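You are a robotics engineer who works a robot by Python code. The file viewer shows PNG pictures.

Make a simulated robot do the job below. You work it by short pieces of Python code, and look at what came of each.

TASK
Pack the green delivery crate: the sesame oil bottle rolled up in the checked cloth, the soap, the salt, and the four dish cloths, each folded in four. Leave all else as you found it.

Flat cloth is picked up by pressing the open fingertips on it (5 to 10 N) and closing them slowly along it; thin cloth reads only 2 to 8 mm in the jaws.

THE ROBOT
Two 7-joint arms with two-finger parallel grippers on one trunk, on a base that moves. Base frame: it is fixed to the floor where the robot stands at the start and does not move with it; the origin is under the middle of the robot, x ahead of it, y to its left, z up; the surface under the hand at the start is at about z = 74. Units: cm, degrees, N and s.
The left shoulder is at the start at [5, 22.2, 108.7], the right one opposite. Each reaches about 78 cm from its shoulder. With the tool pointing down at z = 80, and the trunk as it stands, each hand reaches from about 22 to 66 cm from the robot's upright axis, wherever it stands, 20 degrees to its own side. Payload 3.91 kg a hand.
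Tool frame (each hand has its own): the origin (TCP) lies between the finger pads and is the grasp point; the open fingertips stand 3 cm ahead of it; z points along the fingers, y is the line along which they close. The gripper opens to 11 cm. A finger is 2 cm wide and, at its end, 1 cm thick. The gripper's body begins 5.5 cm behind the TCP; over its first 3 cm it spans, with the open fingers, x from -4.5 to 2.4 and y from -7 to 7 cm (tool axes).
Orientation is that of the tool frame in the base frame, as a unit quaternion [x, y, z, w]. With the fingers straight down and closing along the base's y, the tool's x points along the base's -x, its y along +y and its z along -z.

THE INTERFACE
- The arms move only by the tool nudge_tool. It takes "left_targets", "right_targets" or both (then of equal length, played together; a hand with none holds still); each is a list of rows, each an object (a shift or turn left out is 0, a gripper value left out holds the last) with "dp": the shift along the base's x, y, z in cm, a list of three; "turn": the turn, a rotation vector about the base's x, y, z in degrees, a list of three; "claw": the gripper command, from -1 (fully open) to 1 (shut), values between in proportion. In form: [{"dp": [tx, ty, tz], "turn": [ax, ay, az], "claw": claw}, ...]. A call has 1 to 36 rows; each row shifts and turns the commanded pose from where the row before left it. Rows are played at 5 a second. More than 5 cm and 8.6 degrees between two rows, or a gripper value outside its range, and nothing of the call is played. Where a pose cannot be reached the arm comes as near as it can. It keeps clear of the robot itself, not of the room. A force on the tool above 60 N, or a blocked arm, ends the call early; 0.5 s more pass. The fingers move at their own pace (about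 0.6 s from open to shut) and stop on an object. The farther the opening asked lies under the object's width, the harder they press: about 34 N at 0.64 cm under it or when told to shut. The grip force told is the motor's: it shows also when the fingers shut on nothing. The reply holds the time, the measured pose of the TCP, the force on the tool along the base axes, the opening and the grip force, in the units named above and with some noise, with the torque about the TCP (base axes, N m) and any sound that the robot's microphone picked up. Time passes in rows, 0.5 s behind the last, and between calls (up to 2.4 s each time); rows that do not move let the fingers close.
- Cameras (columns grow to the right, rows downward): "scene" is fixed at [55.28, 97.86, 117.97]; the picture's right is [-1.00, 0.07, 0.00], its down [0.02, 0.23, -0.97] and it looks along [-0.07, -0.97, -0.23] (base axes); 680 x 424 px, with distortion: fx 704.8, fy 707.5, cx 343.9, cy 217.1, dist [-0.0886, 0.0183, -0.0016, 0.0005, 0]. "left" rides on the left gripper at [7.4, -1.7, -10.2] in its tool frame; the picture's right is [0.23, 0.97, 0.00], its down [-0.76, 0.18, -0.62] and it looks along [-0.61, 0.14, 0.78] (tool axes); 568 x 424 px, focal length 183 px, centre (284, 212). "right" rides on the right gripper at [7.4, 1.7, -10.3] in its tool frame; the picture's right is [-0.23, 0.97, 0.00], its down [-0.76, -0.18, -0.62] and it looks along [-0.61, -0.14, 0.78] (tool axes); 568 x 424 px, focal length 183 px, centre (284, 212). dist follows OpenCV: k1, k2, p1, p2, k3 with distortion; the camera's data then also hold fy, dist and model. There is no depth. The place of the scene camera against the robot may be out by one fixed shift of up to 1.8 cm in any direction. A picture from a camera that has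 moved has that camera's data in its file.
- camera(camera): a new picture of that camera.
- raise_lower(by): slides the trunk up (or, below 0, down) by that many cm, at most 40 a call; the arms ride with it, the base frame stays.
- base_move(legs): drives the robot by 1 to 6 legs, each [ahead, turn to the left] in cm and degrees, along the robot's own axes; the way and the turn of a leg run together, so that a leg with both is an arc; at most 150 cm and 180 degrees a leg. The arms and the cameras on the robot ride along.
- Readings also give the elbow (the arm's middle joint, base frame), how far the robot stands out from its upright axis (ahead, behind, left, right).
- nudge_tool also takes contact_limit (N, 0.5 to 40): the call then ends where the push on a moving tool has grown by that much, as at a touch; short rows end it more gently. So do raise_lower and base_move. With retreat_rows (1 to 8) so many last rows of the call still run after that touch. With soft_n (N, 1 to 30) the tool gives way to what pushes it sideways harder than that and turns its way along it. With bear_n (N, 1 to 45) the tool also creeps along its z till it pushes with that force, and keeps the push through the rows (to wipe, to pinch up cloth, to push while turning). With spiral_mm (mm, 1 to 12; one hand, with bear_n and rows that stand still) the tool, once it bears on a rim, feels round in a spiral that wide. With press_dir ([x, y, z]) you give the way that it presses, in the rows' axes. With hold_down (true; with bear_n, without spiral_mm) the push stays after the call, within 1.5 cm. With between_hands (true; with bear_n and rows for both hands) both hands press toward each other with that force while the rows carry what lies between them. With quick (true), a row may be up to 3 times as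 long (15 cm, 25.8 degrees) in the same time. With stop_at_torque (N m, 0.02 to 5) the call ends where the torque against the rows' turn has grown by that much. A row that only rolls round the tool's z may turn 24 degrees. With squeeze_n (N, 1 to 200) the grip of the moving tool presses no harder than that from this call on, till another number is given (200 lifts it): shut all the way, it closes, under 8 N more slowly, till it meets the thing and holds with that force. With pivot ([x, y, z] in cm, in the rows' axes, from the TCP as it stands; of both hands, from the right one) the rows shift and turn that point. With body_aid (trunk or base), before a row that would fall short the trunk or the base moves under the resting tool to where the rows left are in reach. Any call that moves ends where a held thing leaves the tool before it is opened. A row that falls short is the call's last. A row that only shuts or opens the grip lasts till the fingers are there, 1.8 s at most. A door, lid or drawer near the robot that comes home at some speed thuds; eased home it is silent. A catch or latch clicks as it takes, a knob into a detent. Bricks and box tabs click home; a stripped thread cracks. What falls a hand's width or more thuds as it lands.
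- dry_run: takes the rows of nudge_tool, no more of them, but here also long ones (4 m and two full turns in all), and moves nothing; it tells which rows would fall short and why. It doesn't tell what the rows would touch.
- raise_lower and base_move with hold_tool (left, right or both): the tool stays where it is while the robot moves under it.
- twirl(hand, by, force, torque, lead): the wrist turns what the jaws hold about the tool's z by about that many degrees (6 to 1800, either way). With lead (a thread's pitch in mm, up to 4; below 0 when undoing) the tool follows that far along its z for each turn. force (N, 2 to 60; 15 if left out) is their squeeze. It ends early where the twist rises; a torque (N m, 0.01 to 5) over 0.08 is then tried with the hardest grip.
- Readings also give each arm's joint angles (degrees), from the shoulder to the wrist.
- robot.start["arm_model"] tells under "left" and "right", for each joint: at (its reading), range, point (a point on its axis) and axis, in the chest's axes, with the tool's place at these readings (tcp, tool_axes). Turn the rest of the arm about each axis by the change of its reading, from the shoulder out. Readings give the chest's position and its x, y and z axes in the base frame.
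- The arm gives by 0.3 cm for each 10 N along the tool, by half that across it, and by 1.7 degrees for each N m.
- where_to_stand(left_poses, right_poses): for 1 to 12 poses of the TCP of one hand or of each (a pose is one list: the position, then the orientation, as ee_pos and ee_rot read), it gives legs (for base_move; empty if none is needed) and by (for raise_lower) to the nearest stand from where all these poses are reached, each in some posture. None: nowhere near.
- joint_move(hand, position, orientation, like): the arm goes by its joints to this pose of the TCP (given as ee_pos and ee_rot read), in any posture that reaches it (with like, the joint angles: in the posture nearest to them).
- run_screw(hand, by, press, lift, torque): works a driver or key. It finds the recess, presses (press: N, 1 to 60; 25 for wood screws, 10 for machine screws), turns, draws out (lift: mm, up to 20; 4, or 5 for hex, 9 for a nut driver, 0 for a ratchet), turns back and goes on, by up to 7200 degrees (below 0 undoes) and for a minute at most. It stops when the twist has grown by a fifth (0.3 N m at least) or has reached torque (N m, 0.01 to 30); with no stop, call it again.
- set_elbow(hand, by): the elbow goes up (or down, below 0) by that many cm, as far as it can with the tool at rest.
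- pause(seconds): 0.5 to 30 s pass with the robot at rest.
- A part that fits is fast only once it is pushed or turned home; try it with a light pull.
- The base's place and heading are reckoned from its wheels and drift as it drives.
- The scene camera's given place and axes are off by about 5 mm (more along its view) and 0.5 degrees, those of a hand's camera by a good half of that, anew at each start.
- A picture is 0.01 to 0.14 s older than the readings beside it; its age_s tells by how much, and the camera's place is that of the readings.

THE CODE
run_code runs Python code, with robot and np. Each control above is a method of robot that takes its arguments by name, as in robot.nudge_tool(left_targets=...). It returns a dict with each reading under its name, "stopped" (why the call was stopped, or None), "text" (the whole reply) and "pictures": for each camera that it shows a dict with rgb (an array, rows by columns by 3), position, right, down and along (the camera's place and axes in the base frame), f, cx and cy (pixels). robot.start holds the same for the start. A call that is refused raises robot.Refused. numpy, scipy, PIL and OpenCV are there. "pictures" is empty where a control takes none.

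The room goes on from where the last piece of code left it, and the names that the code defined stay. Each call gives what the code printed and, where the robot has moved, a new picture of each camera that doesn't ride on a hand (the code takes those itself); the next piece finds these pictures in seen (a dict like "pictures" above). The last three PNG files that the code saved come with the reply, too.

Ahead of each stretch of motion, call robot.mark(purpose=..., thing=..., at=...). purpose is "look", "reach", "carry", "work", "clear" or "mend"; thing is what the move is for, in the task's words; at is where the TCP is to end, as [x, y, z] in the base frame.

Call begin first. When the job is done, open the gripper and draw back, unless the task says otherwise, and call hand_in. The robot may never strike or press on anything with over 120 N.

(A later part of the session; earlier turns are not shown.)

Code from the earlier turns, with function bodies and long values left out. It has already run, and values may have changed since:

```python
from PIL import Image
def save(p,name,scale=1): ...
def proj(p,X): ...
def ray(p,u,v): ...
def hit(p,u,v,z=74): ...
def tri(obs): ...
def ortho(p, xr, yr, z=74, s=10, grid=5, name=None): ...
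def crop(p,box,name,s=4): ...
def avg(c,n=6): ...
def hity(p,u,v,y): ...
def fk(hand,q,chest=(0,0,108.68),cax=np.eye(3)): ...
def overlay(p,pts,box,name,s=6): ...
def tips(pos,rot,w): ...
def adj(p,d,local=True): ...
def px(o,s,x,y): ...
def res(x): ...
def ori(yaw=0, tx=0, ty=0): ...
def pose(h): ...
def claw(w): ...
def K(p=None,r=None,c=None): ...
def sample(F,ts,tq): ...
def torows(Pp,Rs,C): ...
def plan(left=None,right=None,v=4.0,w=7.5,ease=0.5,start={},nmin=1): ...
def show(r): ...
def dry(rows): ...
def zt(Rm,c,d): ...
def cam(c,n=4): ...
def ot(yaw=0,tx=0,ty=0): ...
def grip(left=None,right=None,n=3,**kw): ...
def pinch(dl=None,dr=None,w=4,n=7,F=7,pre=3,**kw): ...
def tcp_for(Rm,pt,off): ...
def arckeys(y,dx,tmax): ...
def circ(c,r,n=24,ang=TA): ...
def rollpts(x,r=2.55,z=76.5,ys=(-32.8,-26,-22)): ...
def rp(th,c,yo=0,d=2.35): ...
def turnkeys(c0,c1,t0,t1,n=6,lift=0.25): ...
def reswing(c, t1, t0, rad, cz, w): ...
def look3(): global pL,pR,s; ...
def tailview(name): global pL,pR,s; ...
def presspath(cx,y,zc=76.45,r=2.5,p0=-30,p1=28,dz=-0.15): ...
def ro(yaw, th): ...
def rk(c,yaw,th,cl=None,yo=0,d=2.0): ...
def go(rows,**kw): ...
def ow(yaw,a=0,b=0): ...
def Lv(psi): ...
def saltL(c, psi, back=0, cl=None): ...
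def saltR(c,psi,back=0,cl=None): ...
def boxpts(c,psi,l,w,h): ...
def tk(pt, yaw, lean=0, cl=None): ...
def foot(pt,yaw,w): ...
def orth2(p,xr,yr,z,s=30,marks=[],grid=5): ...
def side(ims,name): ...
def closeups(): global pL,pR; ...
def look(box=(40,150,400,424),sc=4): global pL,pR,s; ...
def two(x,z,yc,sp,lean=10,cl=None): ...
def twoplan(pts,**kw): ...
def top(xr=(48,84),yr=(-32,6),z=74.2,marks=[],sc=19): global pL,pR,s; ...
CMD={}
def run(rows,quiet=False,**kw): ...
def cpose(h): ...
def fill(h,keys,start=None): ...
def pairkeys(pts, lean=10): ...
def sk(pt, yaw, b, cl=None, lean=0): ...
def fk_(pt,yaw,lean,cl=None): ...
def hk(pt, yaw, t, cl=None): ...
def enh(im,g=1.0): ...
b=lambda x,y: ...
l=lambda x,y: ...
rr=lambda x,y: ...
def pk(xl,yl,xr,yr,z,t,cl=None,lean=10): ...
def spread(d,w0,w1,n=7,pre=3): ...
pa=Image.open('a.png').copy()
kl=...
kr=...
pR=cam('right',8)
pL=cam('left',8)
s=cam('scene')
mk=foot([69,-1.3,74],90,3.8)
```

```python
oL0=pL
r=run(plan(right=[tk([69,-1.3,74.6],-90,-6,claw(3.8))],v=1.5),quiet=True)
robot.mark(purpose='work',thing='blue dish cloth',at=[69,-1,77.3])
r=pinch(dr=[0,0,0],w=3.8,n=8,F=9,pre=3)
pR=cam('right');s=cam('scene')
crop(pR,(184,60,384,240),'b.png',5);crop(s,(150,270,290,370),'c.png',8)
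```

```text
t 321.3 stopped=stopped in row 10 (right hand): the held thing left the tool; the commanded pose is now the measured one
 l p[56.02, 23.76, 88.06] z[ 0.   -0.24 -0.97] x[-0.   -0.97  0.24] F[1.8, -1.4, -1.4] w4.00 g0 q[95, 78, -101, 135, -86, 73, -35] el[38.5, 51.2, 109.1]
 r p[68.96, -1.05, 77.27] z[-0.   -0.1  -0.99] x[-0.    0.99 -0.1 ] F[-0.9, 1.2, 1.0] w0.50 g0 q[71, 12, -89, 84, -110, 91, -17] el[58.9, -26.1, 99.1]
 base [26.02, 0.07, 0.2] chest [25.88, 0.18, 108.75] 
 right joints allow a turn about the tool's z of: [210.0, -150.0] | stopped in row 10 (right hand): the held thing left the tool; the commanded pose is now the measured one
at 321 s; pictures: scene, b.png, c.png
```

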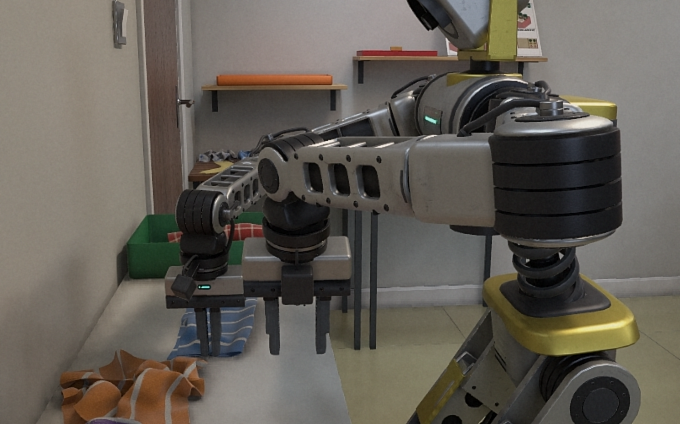

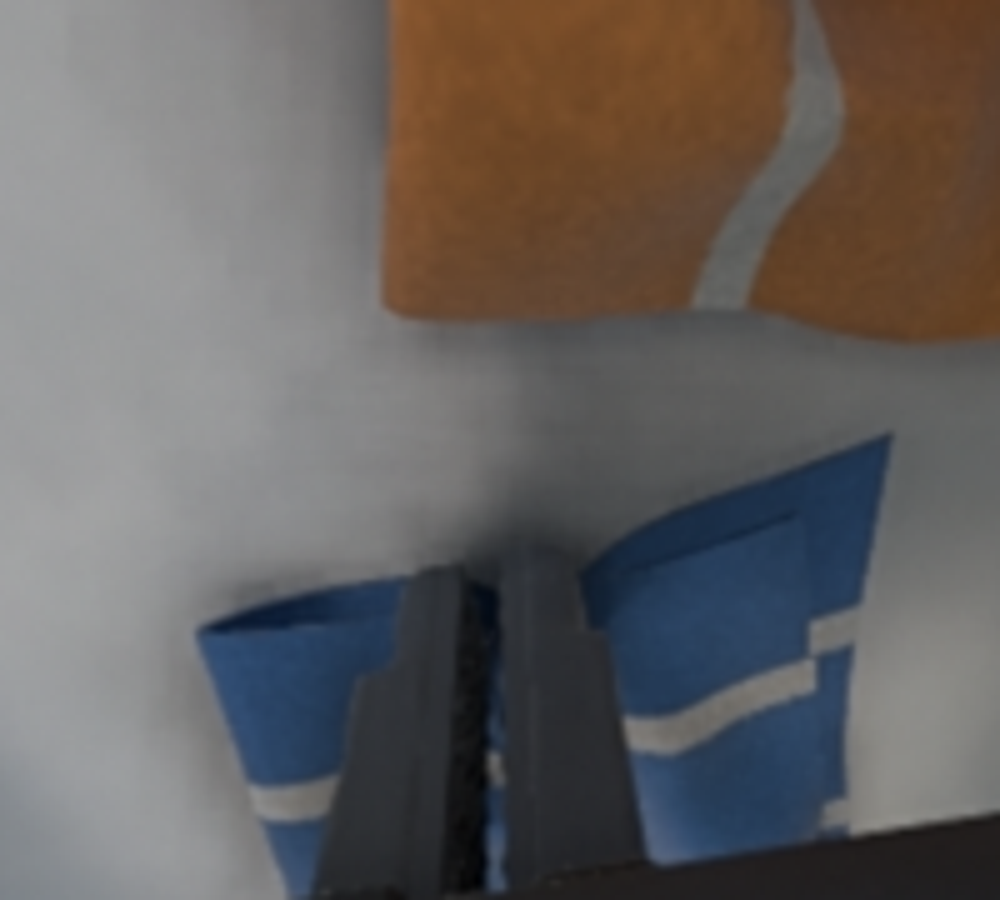

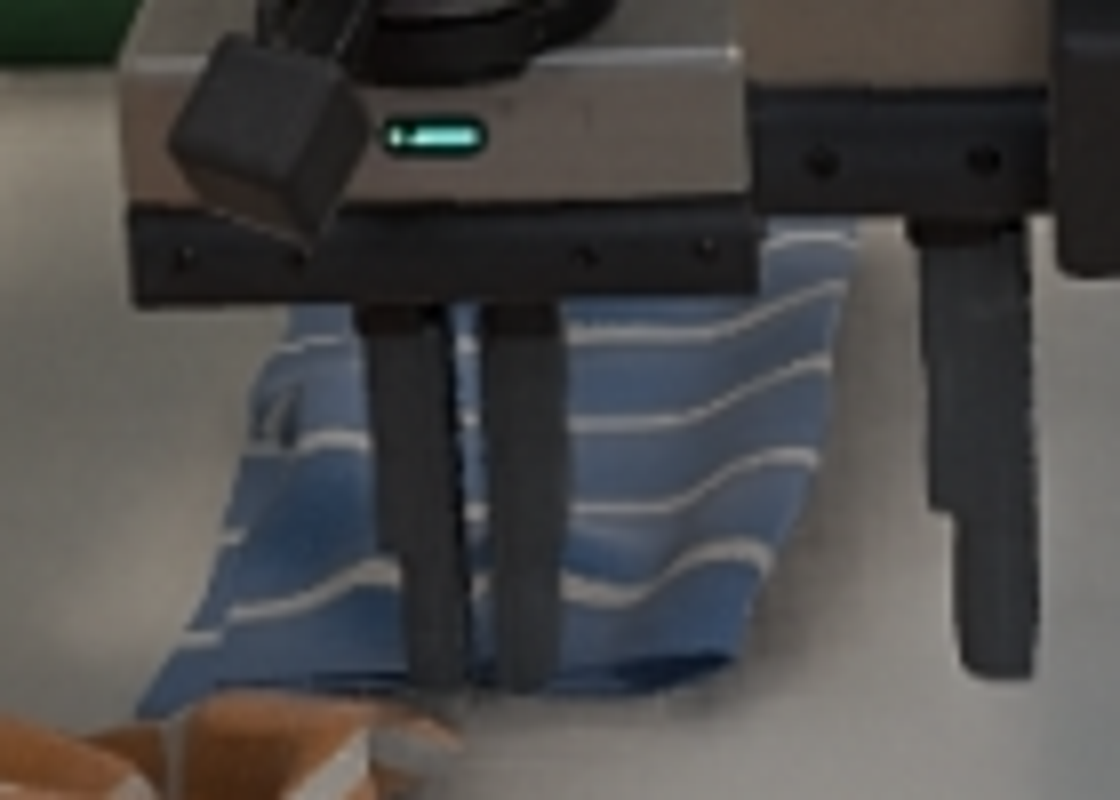

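```python
pR=cam('right',16);s=cam('scene',16)
enh(crop(pR,(244,140,324,240),'b.png',10)).save('b.png');enh(crop(s,(185,325,235,365),'c.png',20)).save('c.png')
orth2(pR,(58,80),(-12,8),74.3,40).save('a.png')
```

```text
at 321 s; pictures: b.png, c.png, a.png
```

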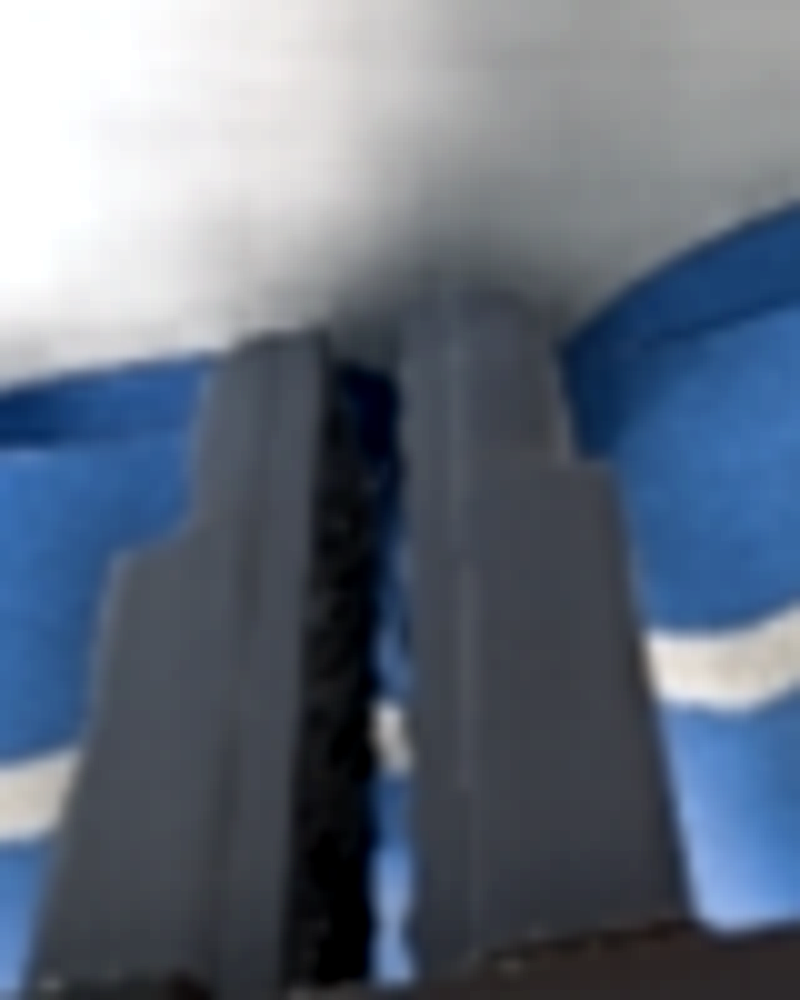

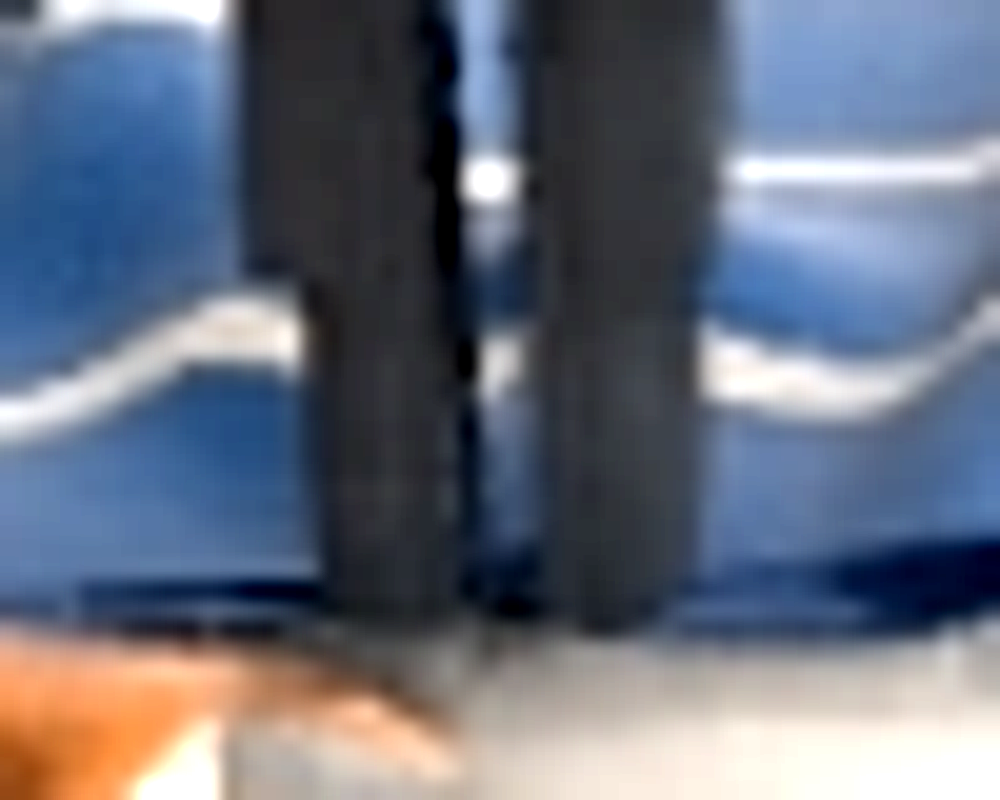

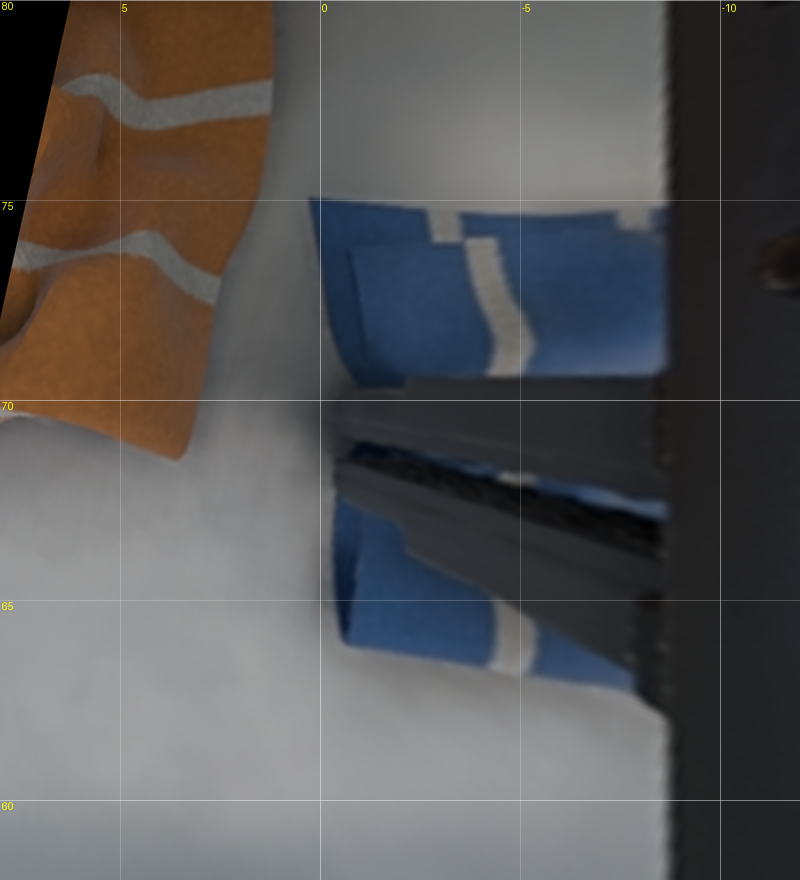

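```python
r=run({'right':[{'claw':claw(0.5)},{'claw':1},{'claw':1}]},bear_n=7)
pR=cam('right',8);s=cam('scene',8)
enh(crop(pR,(244,140,324,240),'b.png',8)).save('b.png');enh(crop(s,(185,325,235,365),'c.png',16)).save('c.png')
```

```text
t 322.2 stopped=None
 l p[56.0, 23.76, 88.05] z[ 0.   -0.24 -0.97] x[-0.   -0.97  0.24] F[1.6, -1.3, -1.4] w4.00 g0 q[95, 78, -101, 135, -86, 73, -35] el[38.5, 51.2, 109.1]
 r p[68.97, -1.03, 77.21] z[-0.   -0.1  -0.99] x[-0.    0.99 -0.1 ] F[-0.7, -0.2, 7.0] w0.00 g26 q[71, 12, -89, 84, -110, 91, -17] el[58.9, -26.0, 99.1]
 base [26.02, 0.07, 0.2] chest [25.86, 0.18, 108.77] 
 right joints allow a turn about the tool's z of: [210.0, -150.0]
at 322 s; pictures: scene, b.png, c.png
```

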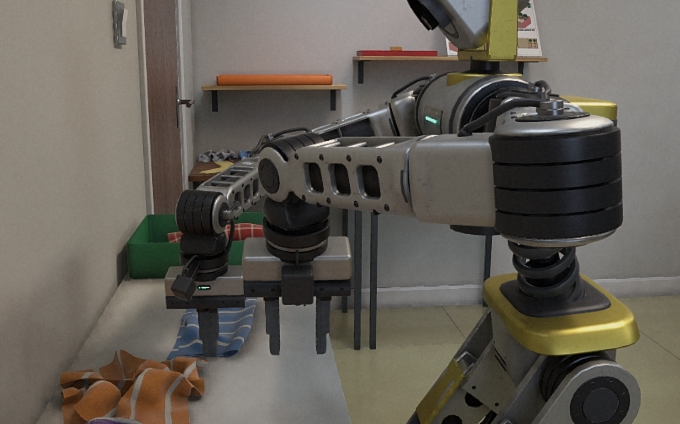

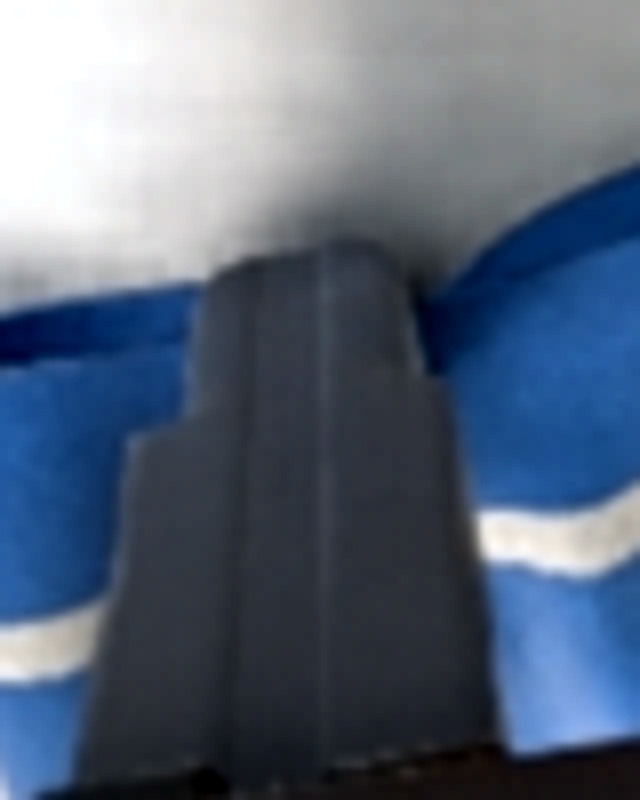

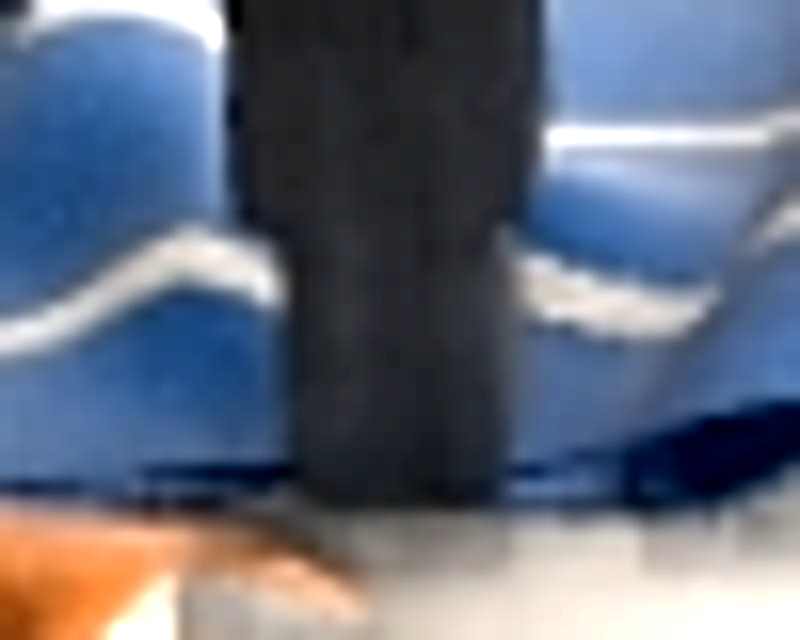

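```python
robot.mark(purpose='mend',thing='blue dish cloth',at=[70,-1,79.5])
p,o=pose('right'); CMD['right']=(p-[0,0,0.2],o)
r=run(plan(right=[tk([69.2,-1.3,75.5],-90,-6,claw(0.6)),tk([70,-1.4,76.8],-90,-6,claw(4.1))],v=1.0))
pR=cam('right',8);s=cam('scene',8)
orth2(pR,(58,80),(-12,8),74.3,40).save('a.png')
crop(s,(150,270,290,370),'c.png',8)
```

```text
t 323.6 stopped=None
 l p[56.04, 23.76, 88.05] z[ 0.   -0.24 -0.97] x[-0.   -0.97  0.24] F[1.3, -1.6, -1.5] w4.00 g0 q[95, 78, -101, 135, -86, 73, -35] el[38.5, 51.2, 109.1]
 r p[70.03, -1.14, 79.76] z[-0.   -0.1  -0.99] x[-0.    0.99 -0.1 ] F[-1.8, 0.1, 0.6] w4.07 g0 q[73, 12, -87, 84, -108, 93, -18] el[59.4, -26.0, 100.4]
 base [26.02, 0.07, 0.2] chest [25.9, 0.18, 108.76] 
 right joints allow a turn about the tool's z of: [200.0, -150.0]
at 324 s; pictures: scene, a.png, c.png
```

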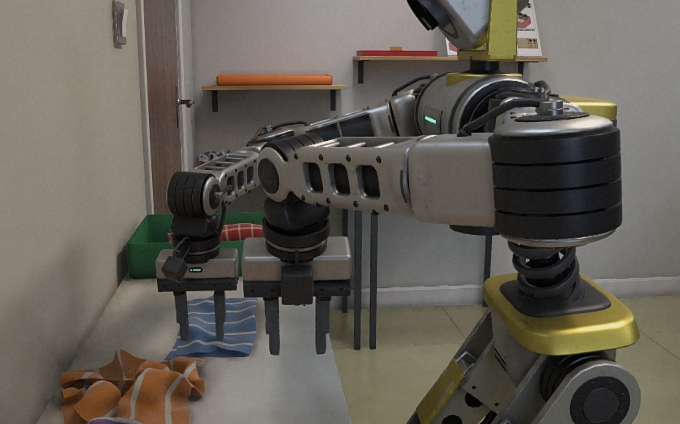

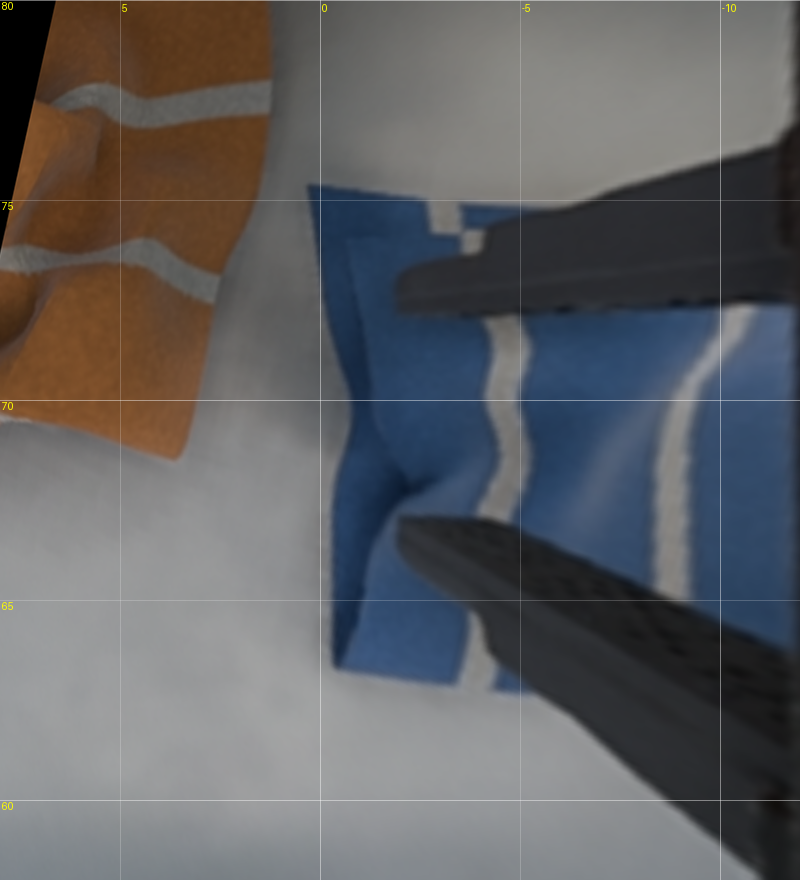

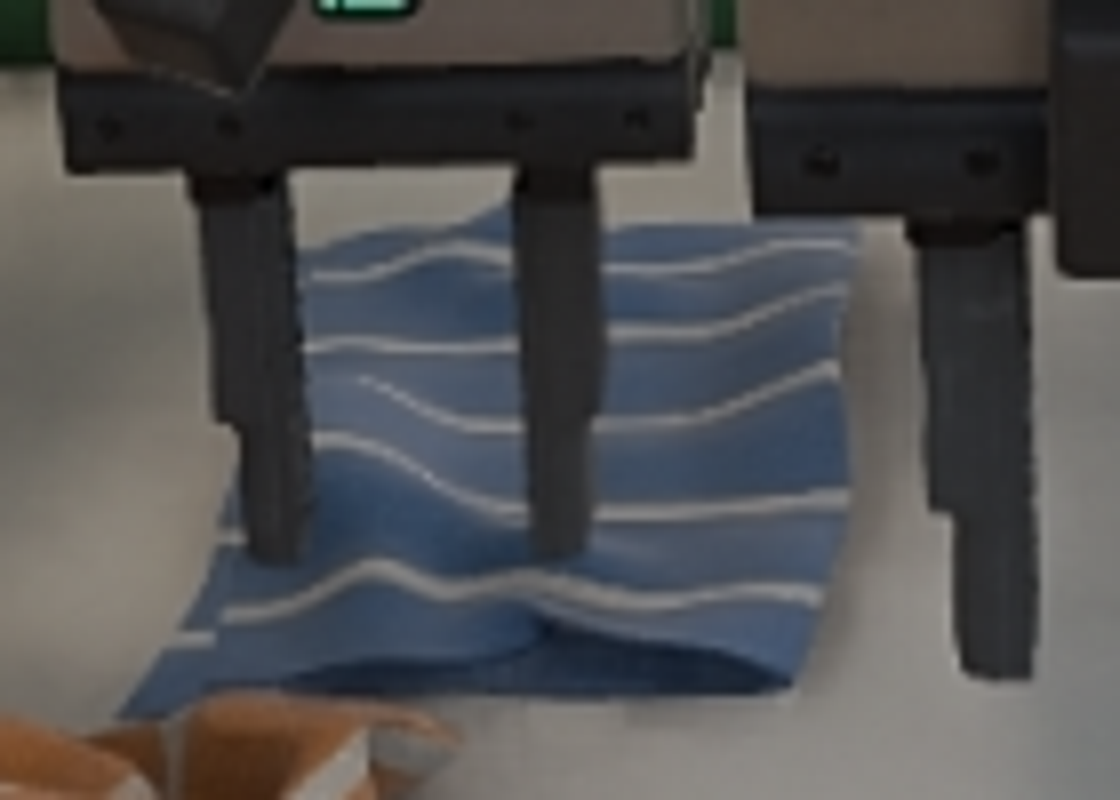

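```python
r=run(plan(right=[tk([69.6,-1.45,74.6],-90,-6,claw(4.8))],v=1.2),quiet=True)
robot.mark(purpose='work',thing='blue dish cloth',at=[69.6,-1.1,77.3])
r=pinch(dr=[0,0,0],w=4.8,n=10,F=9,pre=3)
pR=cam('right');s=cam('scene')
crop(pR,(184,60,384,240),'b.png',5);crop(s,(150,270,290,370),'c.png',8)
```

```text
t 329.3 stopped=None
 l p[55.98, 23.76, 88.06] z[ 0.   -0.24 -0.97] x[-0.   -0.97  0.24] F[1.3, -1.5, -1.1] w4.00 g0 q[95, 78, -101, 135, -86, 73, -35] el[38.5, 51.2, 109.1]
 r p[69.64, -1.18, 77.25] z[ 0.   -0.1  -0.99] x[ 0.    0.99 -0.1 ] F[-4.1, -0.4, 8.4] w0.86 g24 q[71, 12, -89, 83, -110, 91, -18] el[59.0, -25.9, 99.2]
 base [26.02, 0.07, 0.2] chest [25.83, 0.18, 108.77] 
 right joints allow a turn about the tool's z of: [210.0, -150.0]
at 329 s; pictures: scene, b.png, c.png
```

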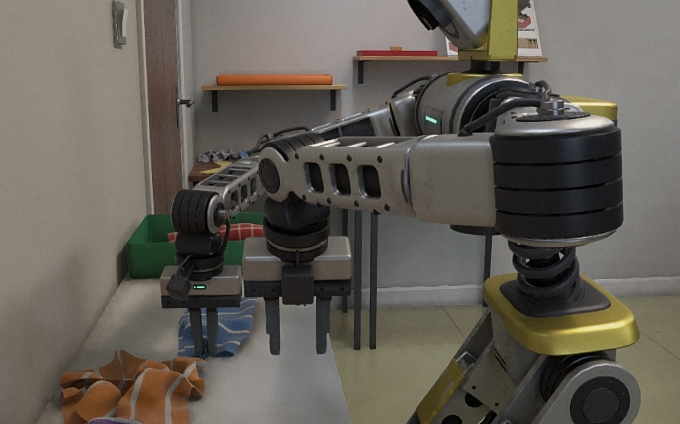

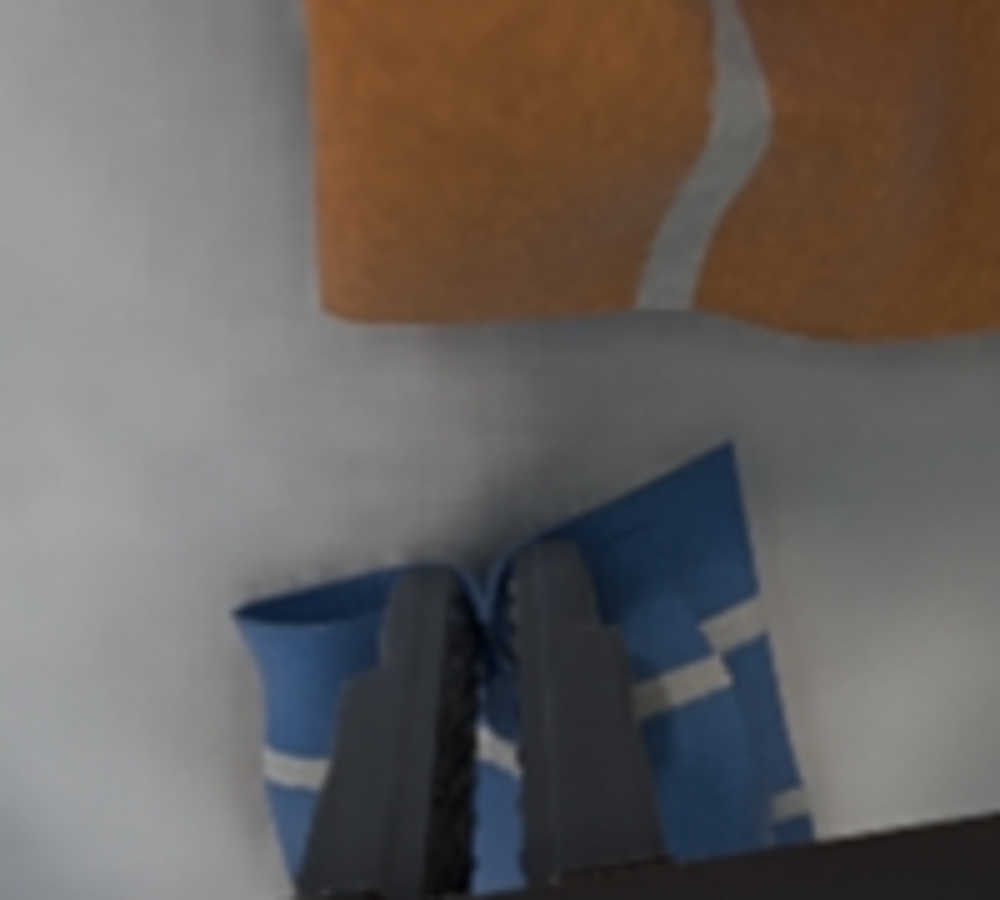

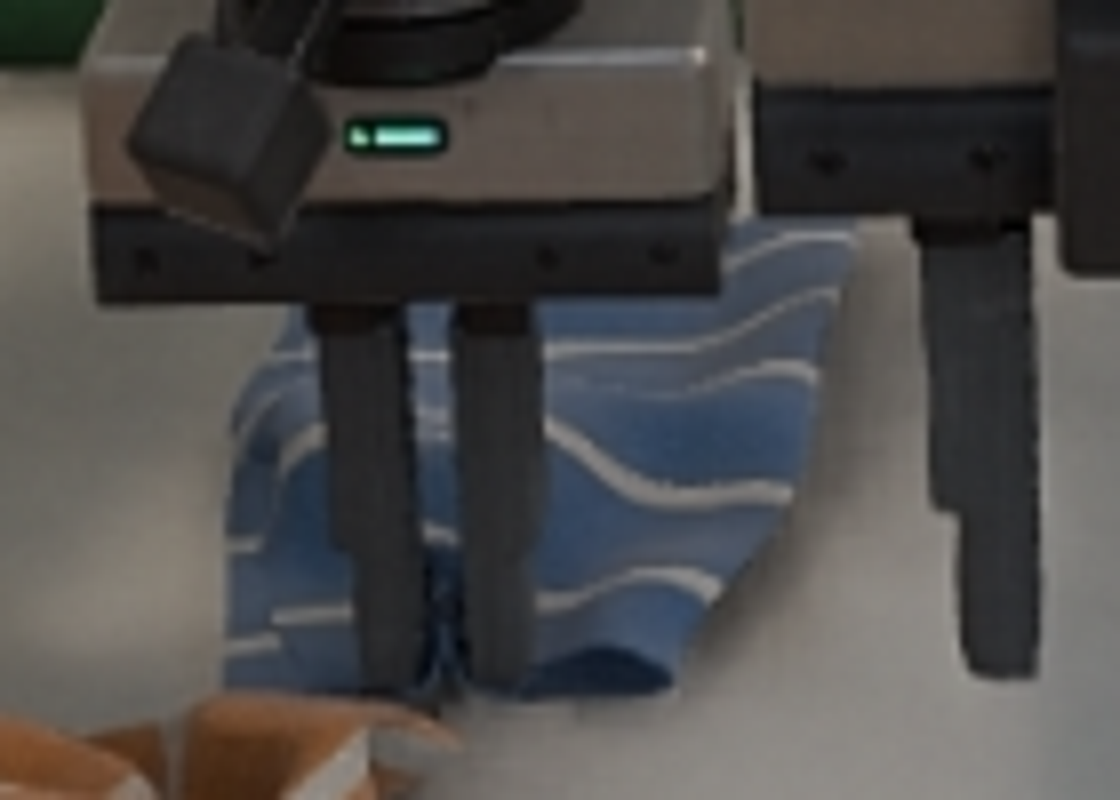

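```python
p,o=pose('right'); CMD['right']=(p-[0,0,0.25],o)
robot.mark(purpose='work',thing='blue dish cloth',at=[69.6,-24.7,79.3])
arc=[(-1.9,76.8,0),(-4.4,80.5,12),(-8.4,82.8,25),(-13,83.3,37),(-17.4,81.8,48),(-20.4,79.5,55),(-22.0,77.8,57)]
r=go(plan(right=[fk_([69.6,y,z],-90,l,1) for y,z,l in arc],v=2.0,w=6))
pR=cam('right');s=cam('scene')
crop(pR,(124,0,444,240),'b.png',4);crop(s,(150,240,290,370),'c.png',8)
```

```text
16 rows: every row is in reach
t 332.9 stopped=None
 l p[56.03, 23.76, 88.04] z[ 0.   -0.24 -0.97] x[-0.   -0.97  0.24] F[1.2, -1.1, -1.3] w4.00 g0 q[95, 78, -101, 135, -86, 73, -35] el[38.5, 51.2, 109.1]
 r p[69.55, -24.59, 79.14] z[-0.    0.84 -0.55] x[-0.    0.55  0.84] F[-1.5, -0.5, 0.3] w0.83 g23 q[39, 60, -54, 82, -52, 68, -92] el[42.4, -46.9, 96.9]
 base [26.02, 0.07, 0.2] chest [25.9, 0.17, 108.76] 
 right joints allow a turn about the tool's z of: [280.0, -80.0]
at 333 s; pictures: scene, b.png, c.png
```

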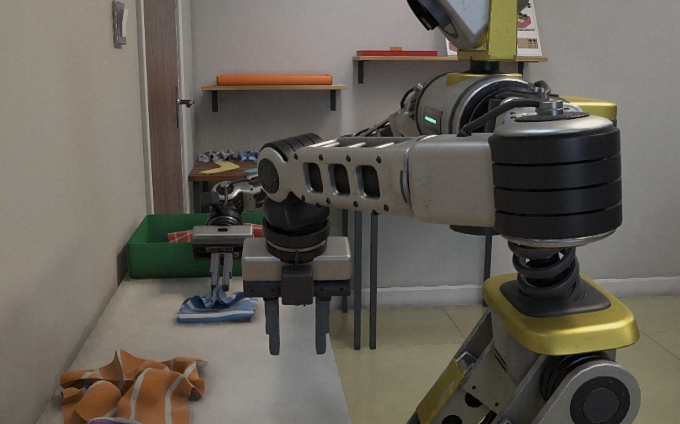

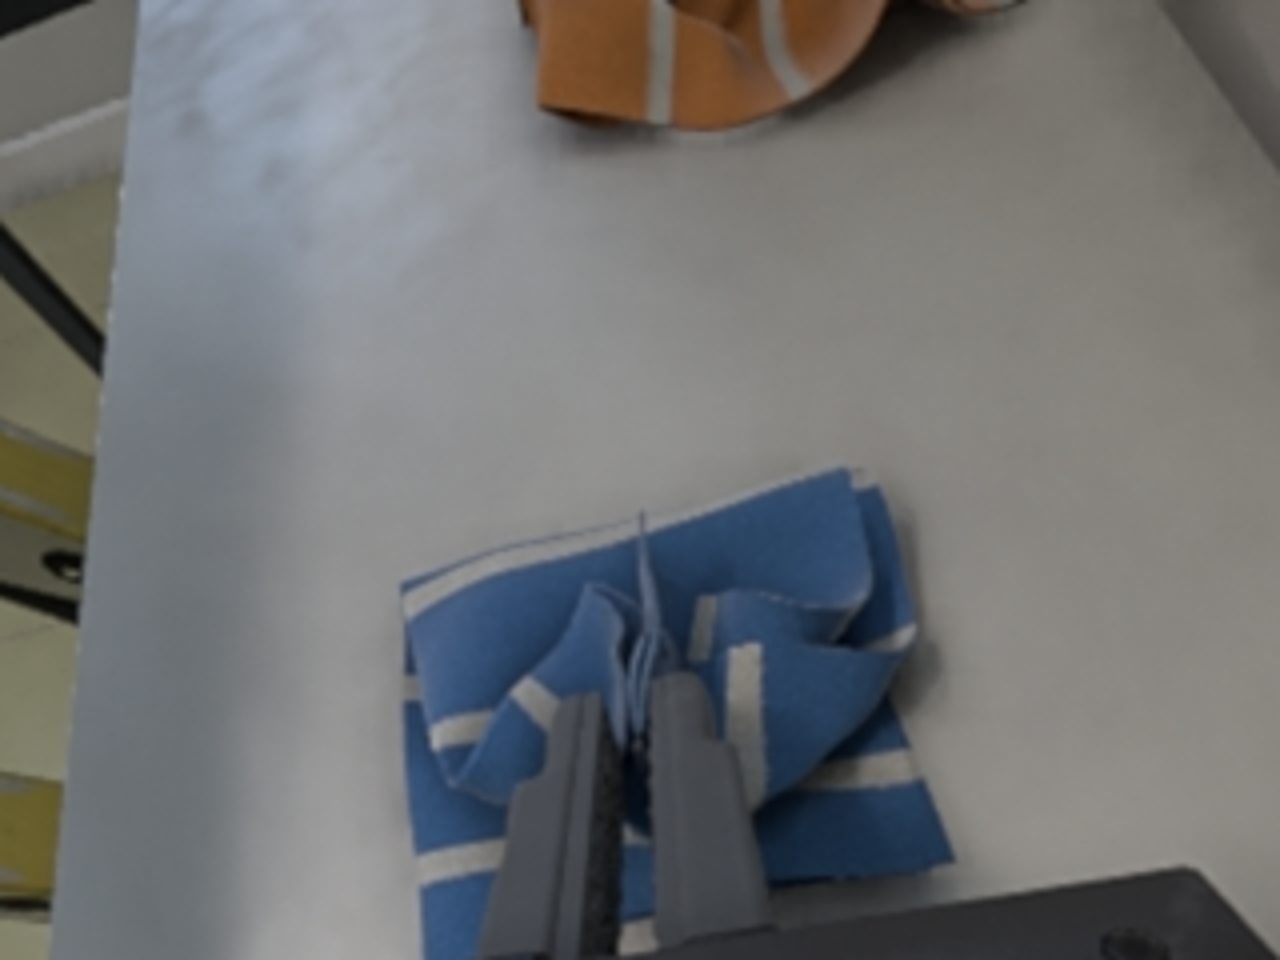

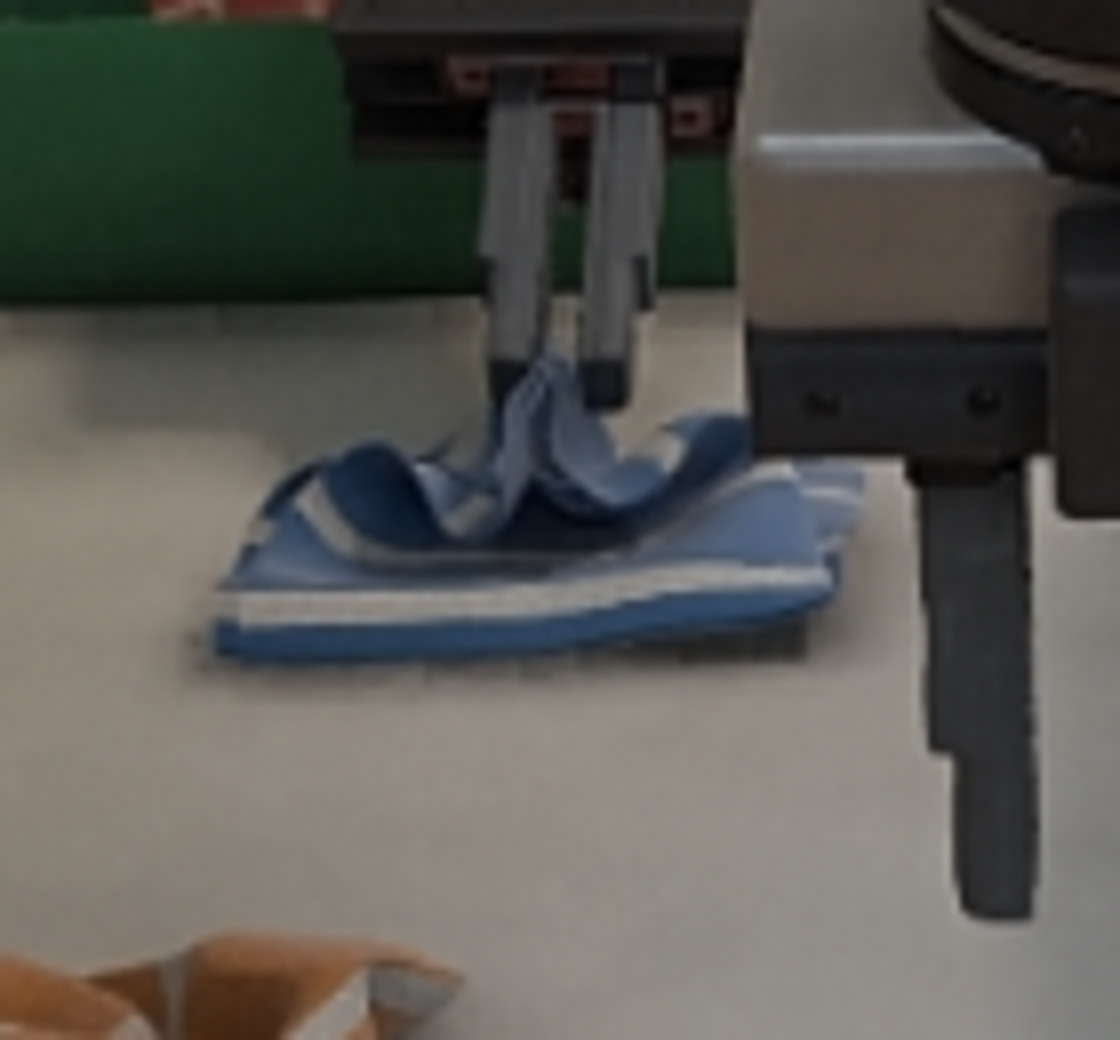

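```python
pR=cam('right',8);s=cam('scene',8)
side([orth2(pR,(59,80),(-30,-8),74.3,32),orth2(pR,(59,80),(-30,-8),75.5,32)],'a.png')
S_=lambda x,y:(s,)+px((150,240),8,x,y)
R_=lambda x,y:(pR,)+px((124,0),4,x,y)
print('far stripe',tri([S_(238,598),R_(852,478)]))
print('near corner',tri([S_(833,577),R_(402,590)]))
print('tip',tri([S_(550,358),R_(635,745)]))
print(pR['position'])
```

```text
far stripe (array([ 75.46349979, -15.085383  ,  75.33693823]), [array([-0.1, -0.1]), array([-0.2,  0.1])])
near corner (array([ 63.18337147, -15.29486225,  75.44507367]), [array([-0.5,  0.2]), array([-0.9,  0.1])])
tip (array([ 69.5170815 , -22.60713858,  77.98712245]), [array([ 0.6, -0.1]), array([ 1.2, -0.4])])
[ 71.13238651 -29.21513894  90.89101955]
at 333 s; pictures: a.png
```

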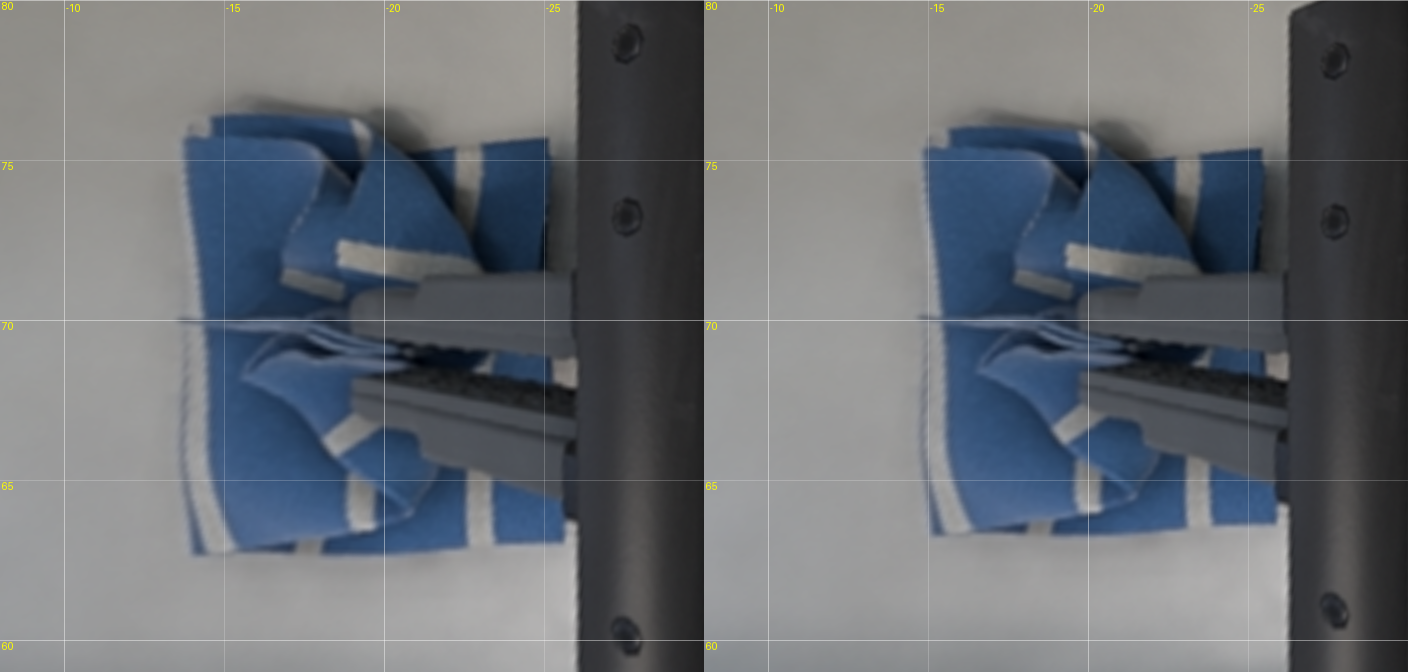

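```python
robot.mark(purpose='mend',thing='blue dish cloth',at=[69.6,-21.3,79.8])
arc=[(-19,81.3,50),(-14,84.5,38),(-16,81.6,47),(-18.7,78.2,57)]
r=go(plan(right=[fk_([69.5,y,z],-90,l,1) for y,z,l in arc],v=1.8,w=6))
pR=cam('right',8);s=cam('scene',8)
side([orth2(pR,(59,80),(-30,-8),74.3,32),orth2(pR,(59,80),(-30,-8),75.5,32)],'a.png')
crop(s,(150,240,290,370),'c.png',8)
```

```text
13 rows: every row is in reach
t 336.0 stopped=None
 l p[56.03, 23.77, 88.04] z[ 0.   -0.24 -0.97] x[-0.   -0.97  0.24] F[1.3, -1.1, -1.5] w4.00 g0 q[95, 78, -101, 135, -86, 73, -35] el[38.5, 51.2, 109.1]
 r p[69.52, -21.23, 79.83] z[ 0.    0.84 -0.54] x[0.   0.54 0.84] F[-0.5, 0.0, 1.1] w0.83 g22 q[39, 58, -54, 87, -55, 65, -87] el[42.8, -46.4, 96.4]
 base [26.02, 0.07, 0.2] chest [25.9, 0.17, 108.76] 
 right joints allow a turn about the tool's z of: [290.0, -90.0]
at 336 s; pictures: scene, a.png, c.png
```

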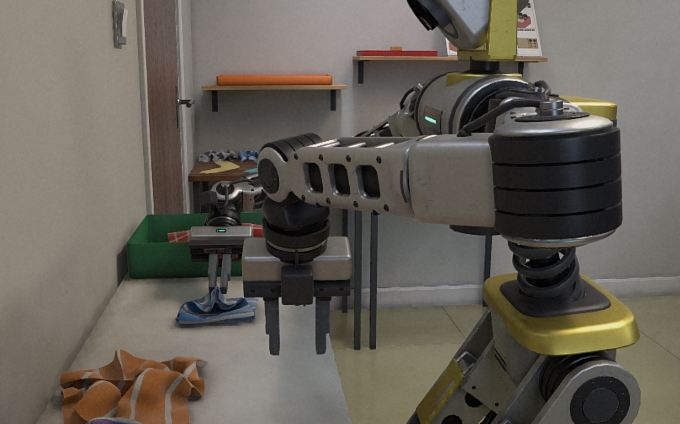

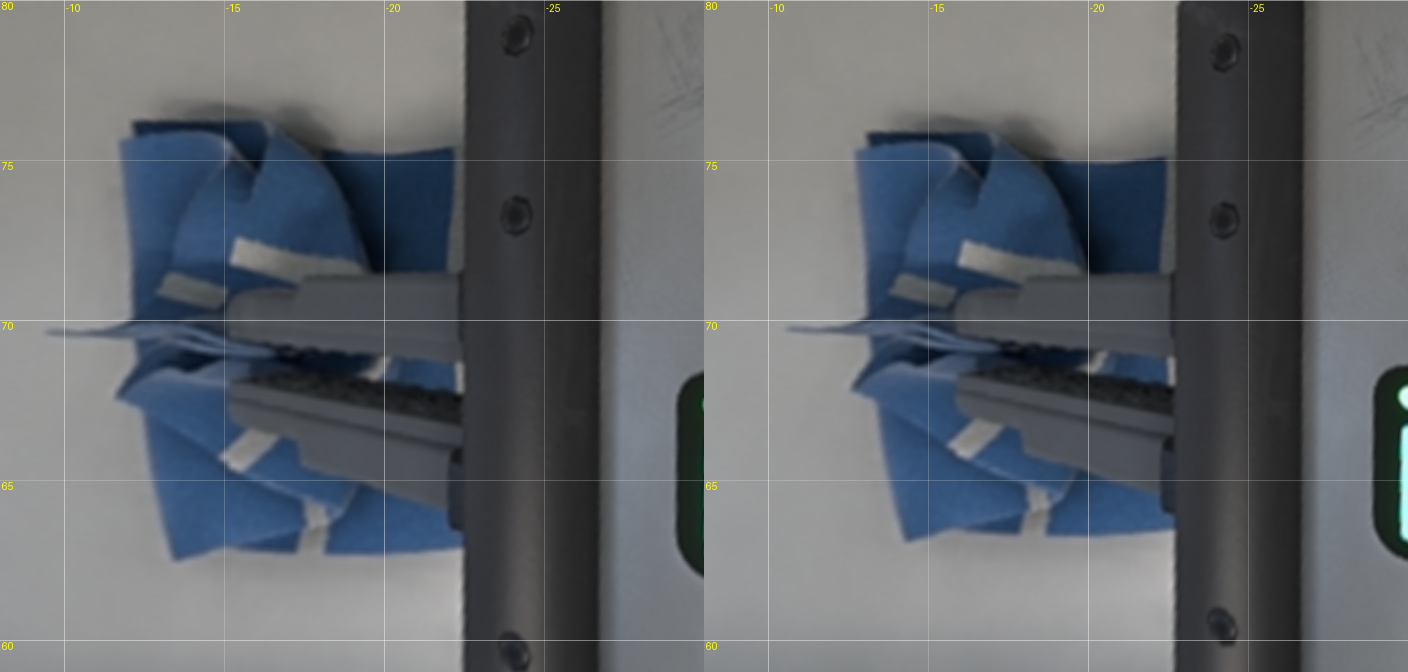

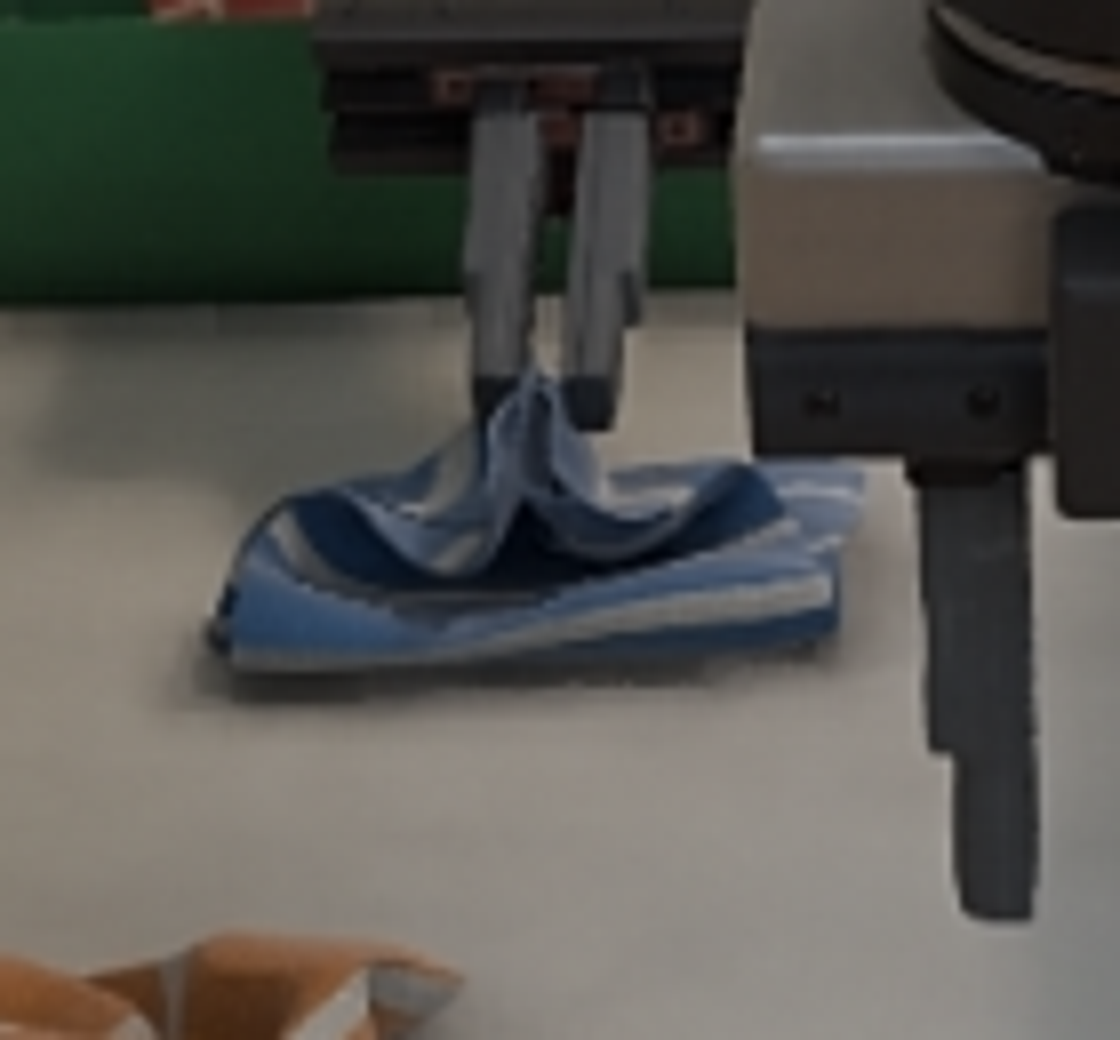

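```python
robot.mark(purpose='clear',thing='blue dish cloth',at=[69.5,-27,84])
ks=[fk_([69.5,-19.8,77.7],-90,57,claw(1.6)),fk_([69.5,-22,77.6],-90,57,claw(3.6)),fk_([69.5,-25,78.6],-90,53,claw(4.6)),fk_([69.5,-26,82],-90,42,claw(4.6))]
r=go(plan(right=ks,v=[0.6,1.0,1.8,2],w=6))
pR=cam('right',8);s=cam('scene',8)
side([orth2(pR,(59,80),(-30,-8),74.3,32),orth2(pR,(59,80),(-30,-8),75.5,32)],'a.png')
crop(s,(150,240,290,370),'c.png',8)
```

```text
9 rows: every row is in reach
t 338.4 stopped=None
 l p[56.04, 23.76, 88.03] z[ 0.   -0.24 -0.97] x[-0.   -0.97  0.24] F[1.3, -0.9, -1.4] w4.00 g0 q[95, 78, -101, 135, -86, 73, -35] el[38.5, 51.2, 109.1]
 r p[69.5, -28.04, 84.24] z[-0.    0.67 -0.74] x[0.   0.74 0.67] F[-0.4, -0.9, 0.1] w4.57 g0 q[50, 67, -56, 90, -64, 74, -78] el[41.9, -48.7, 101.0]
 base [26.02, 0.07, 0.2] chest [25.9, 0.17, 108.76] 
 right joints allow a turn about the tool's z of: [250.0, -90.0]
at 338 s; pictures: scene, a.png, c.png
```

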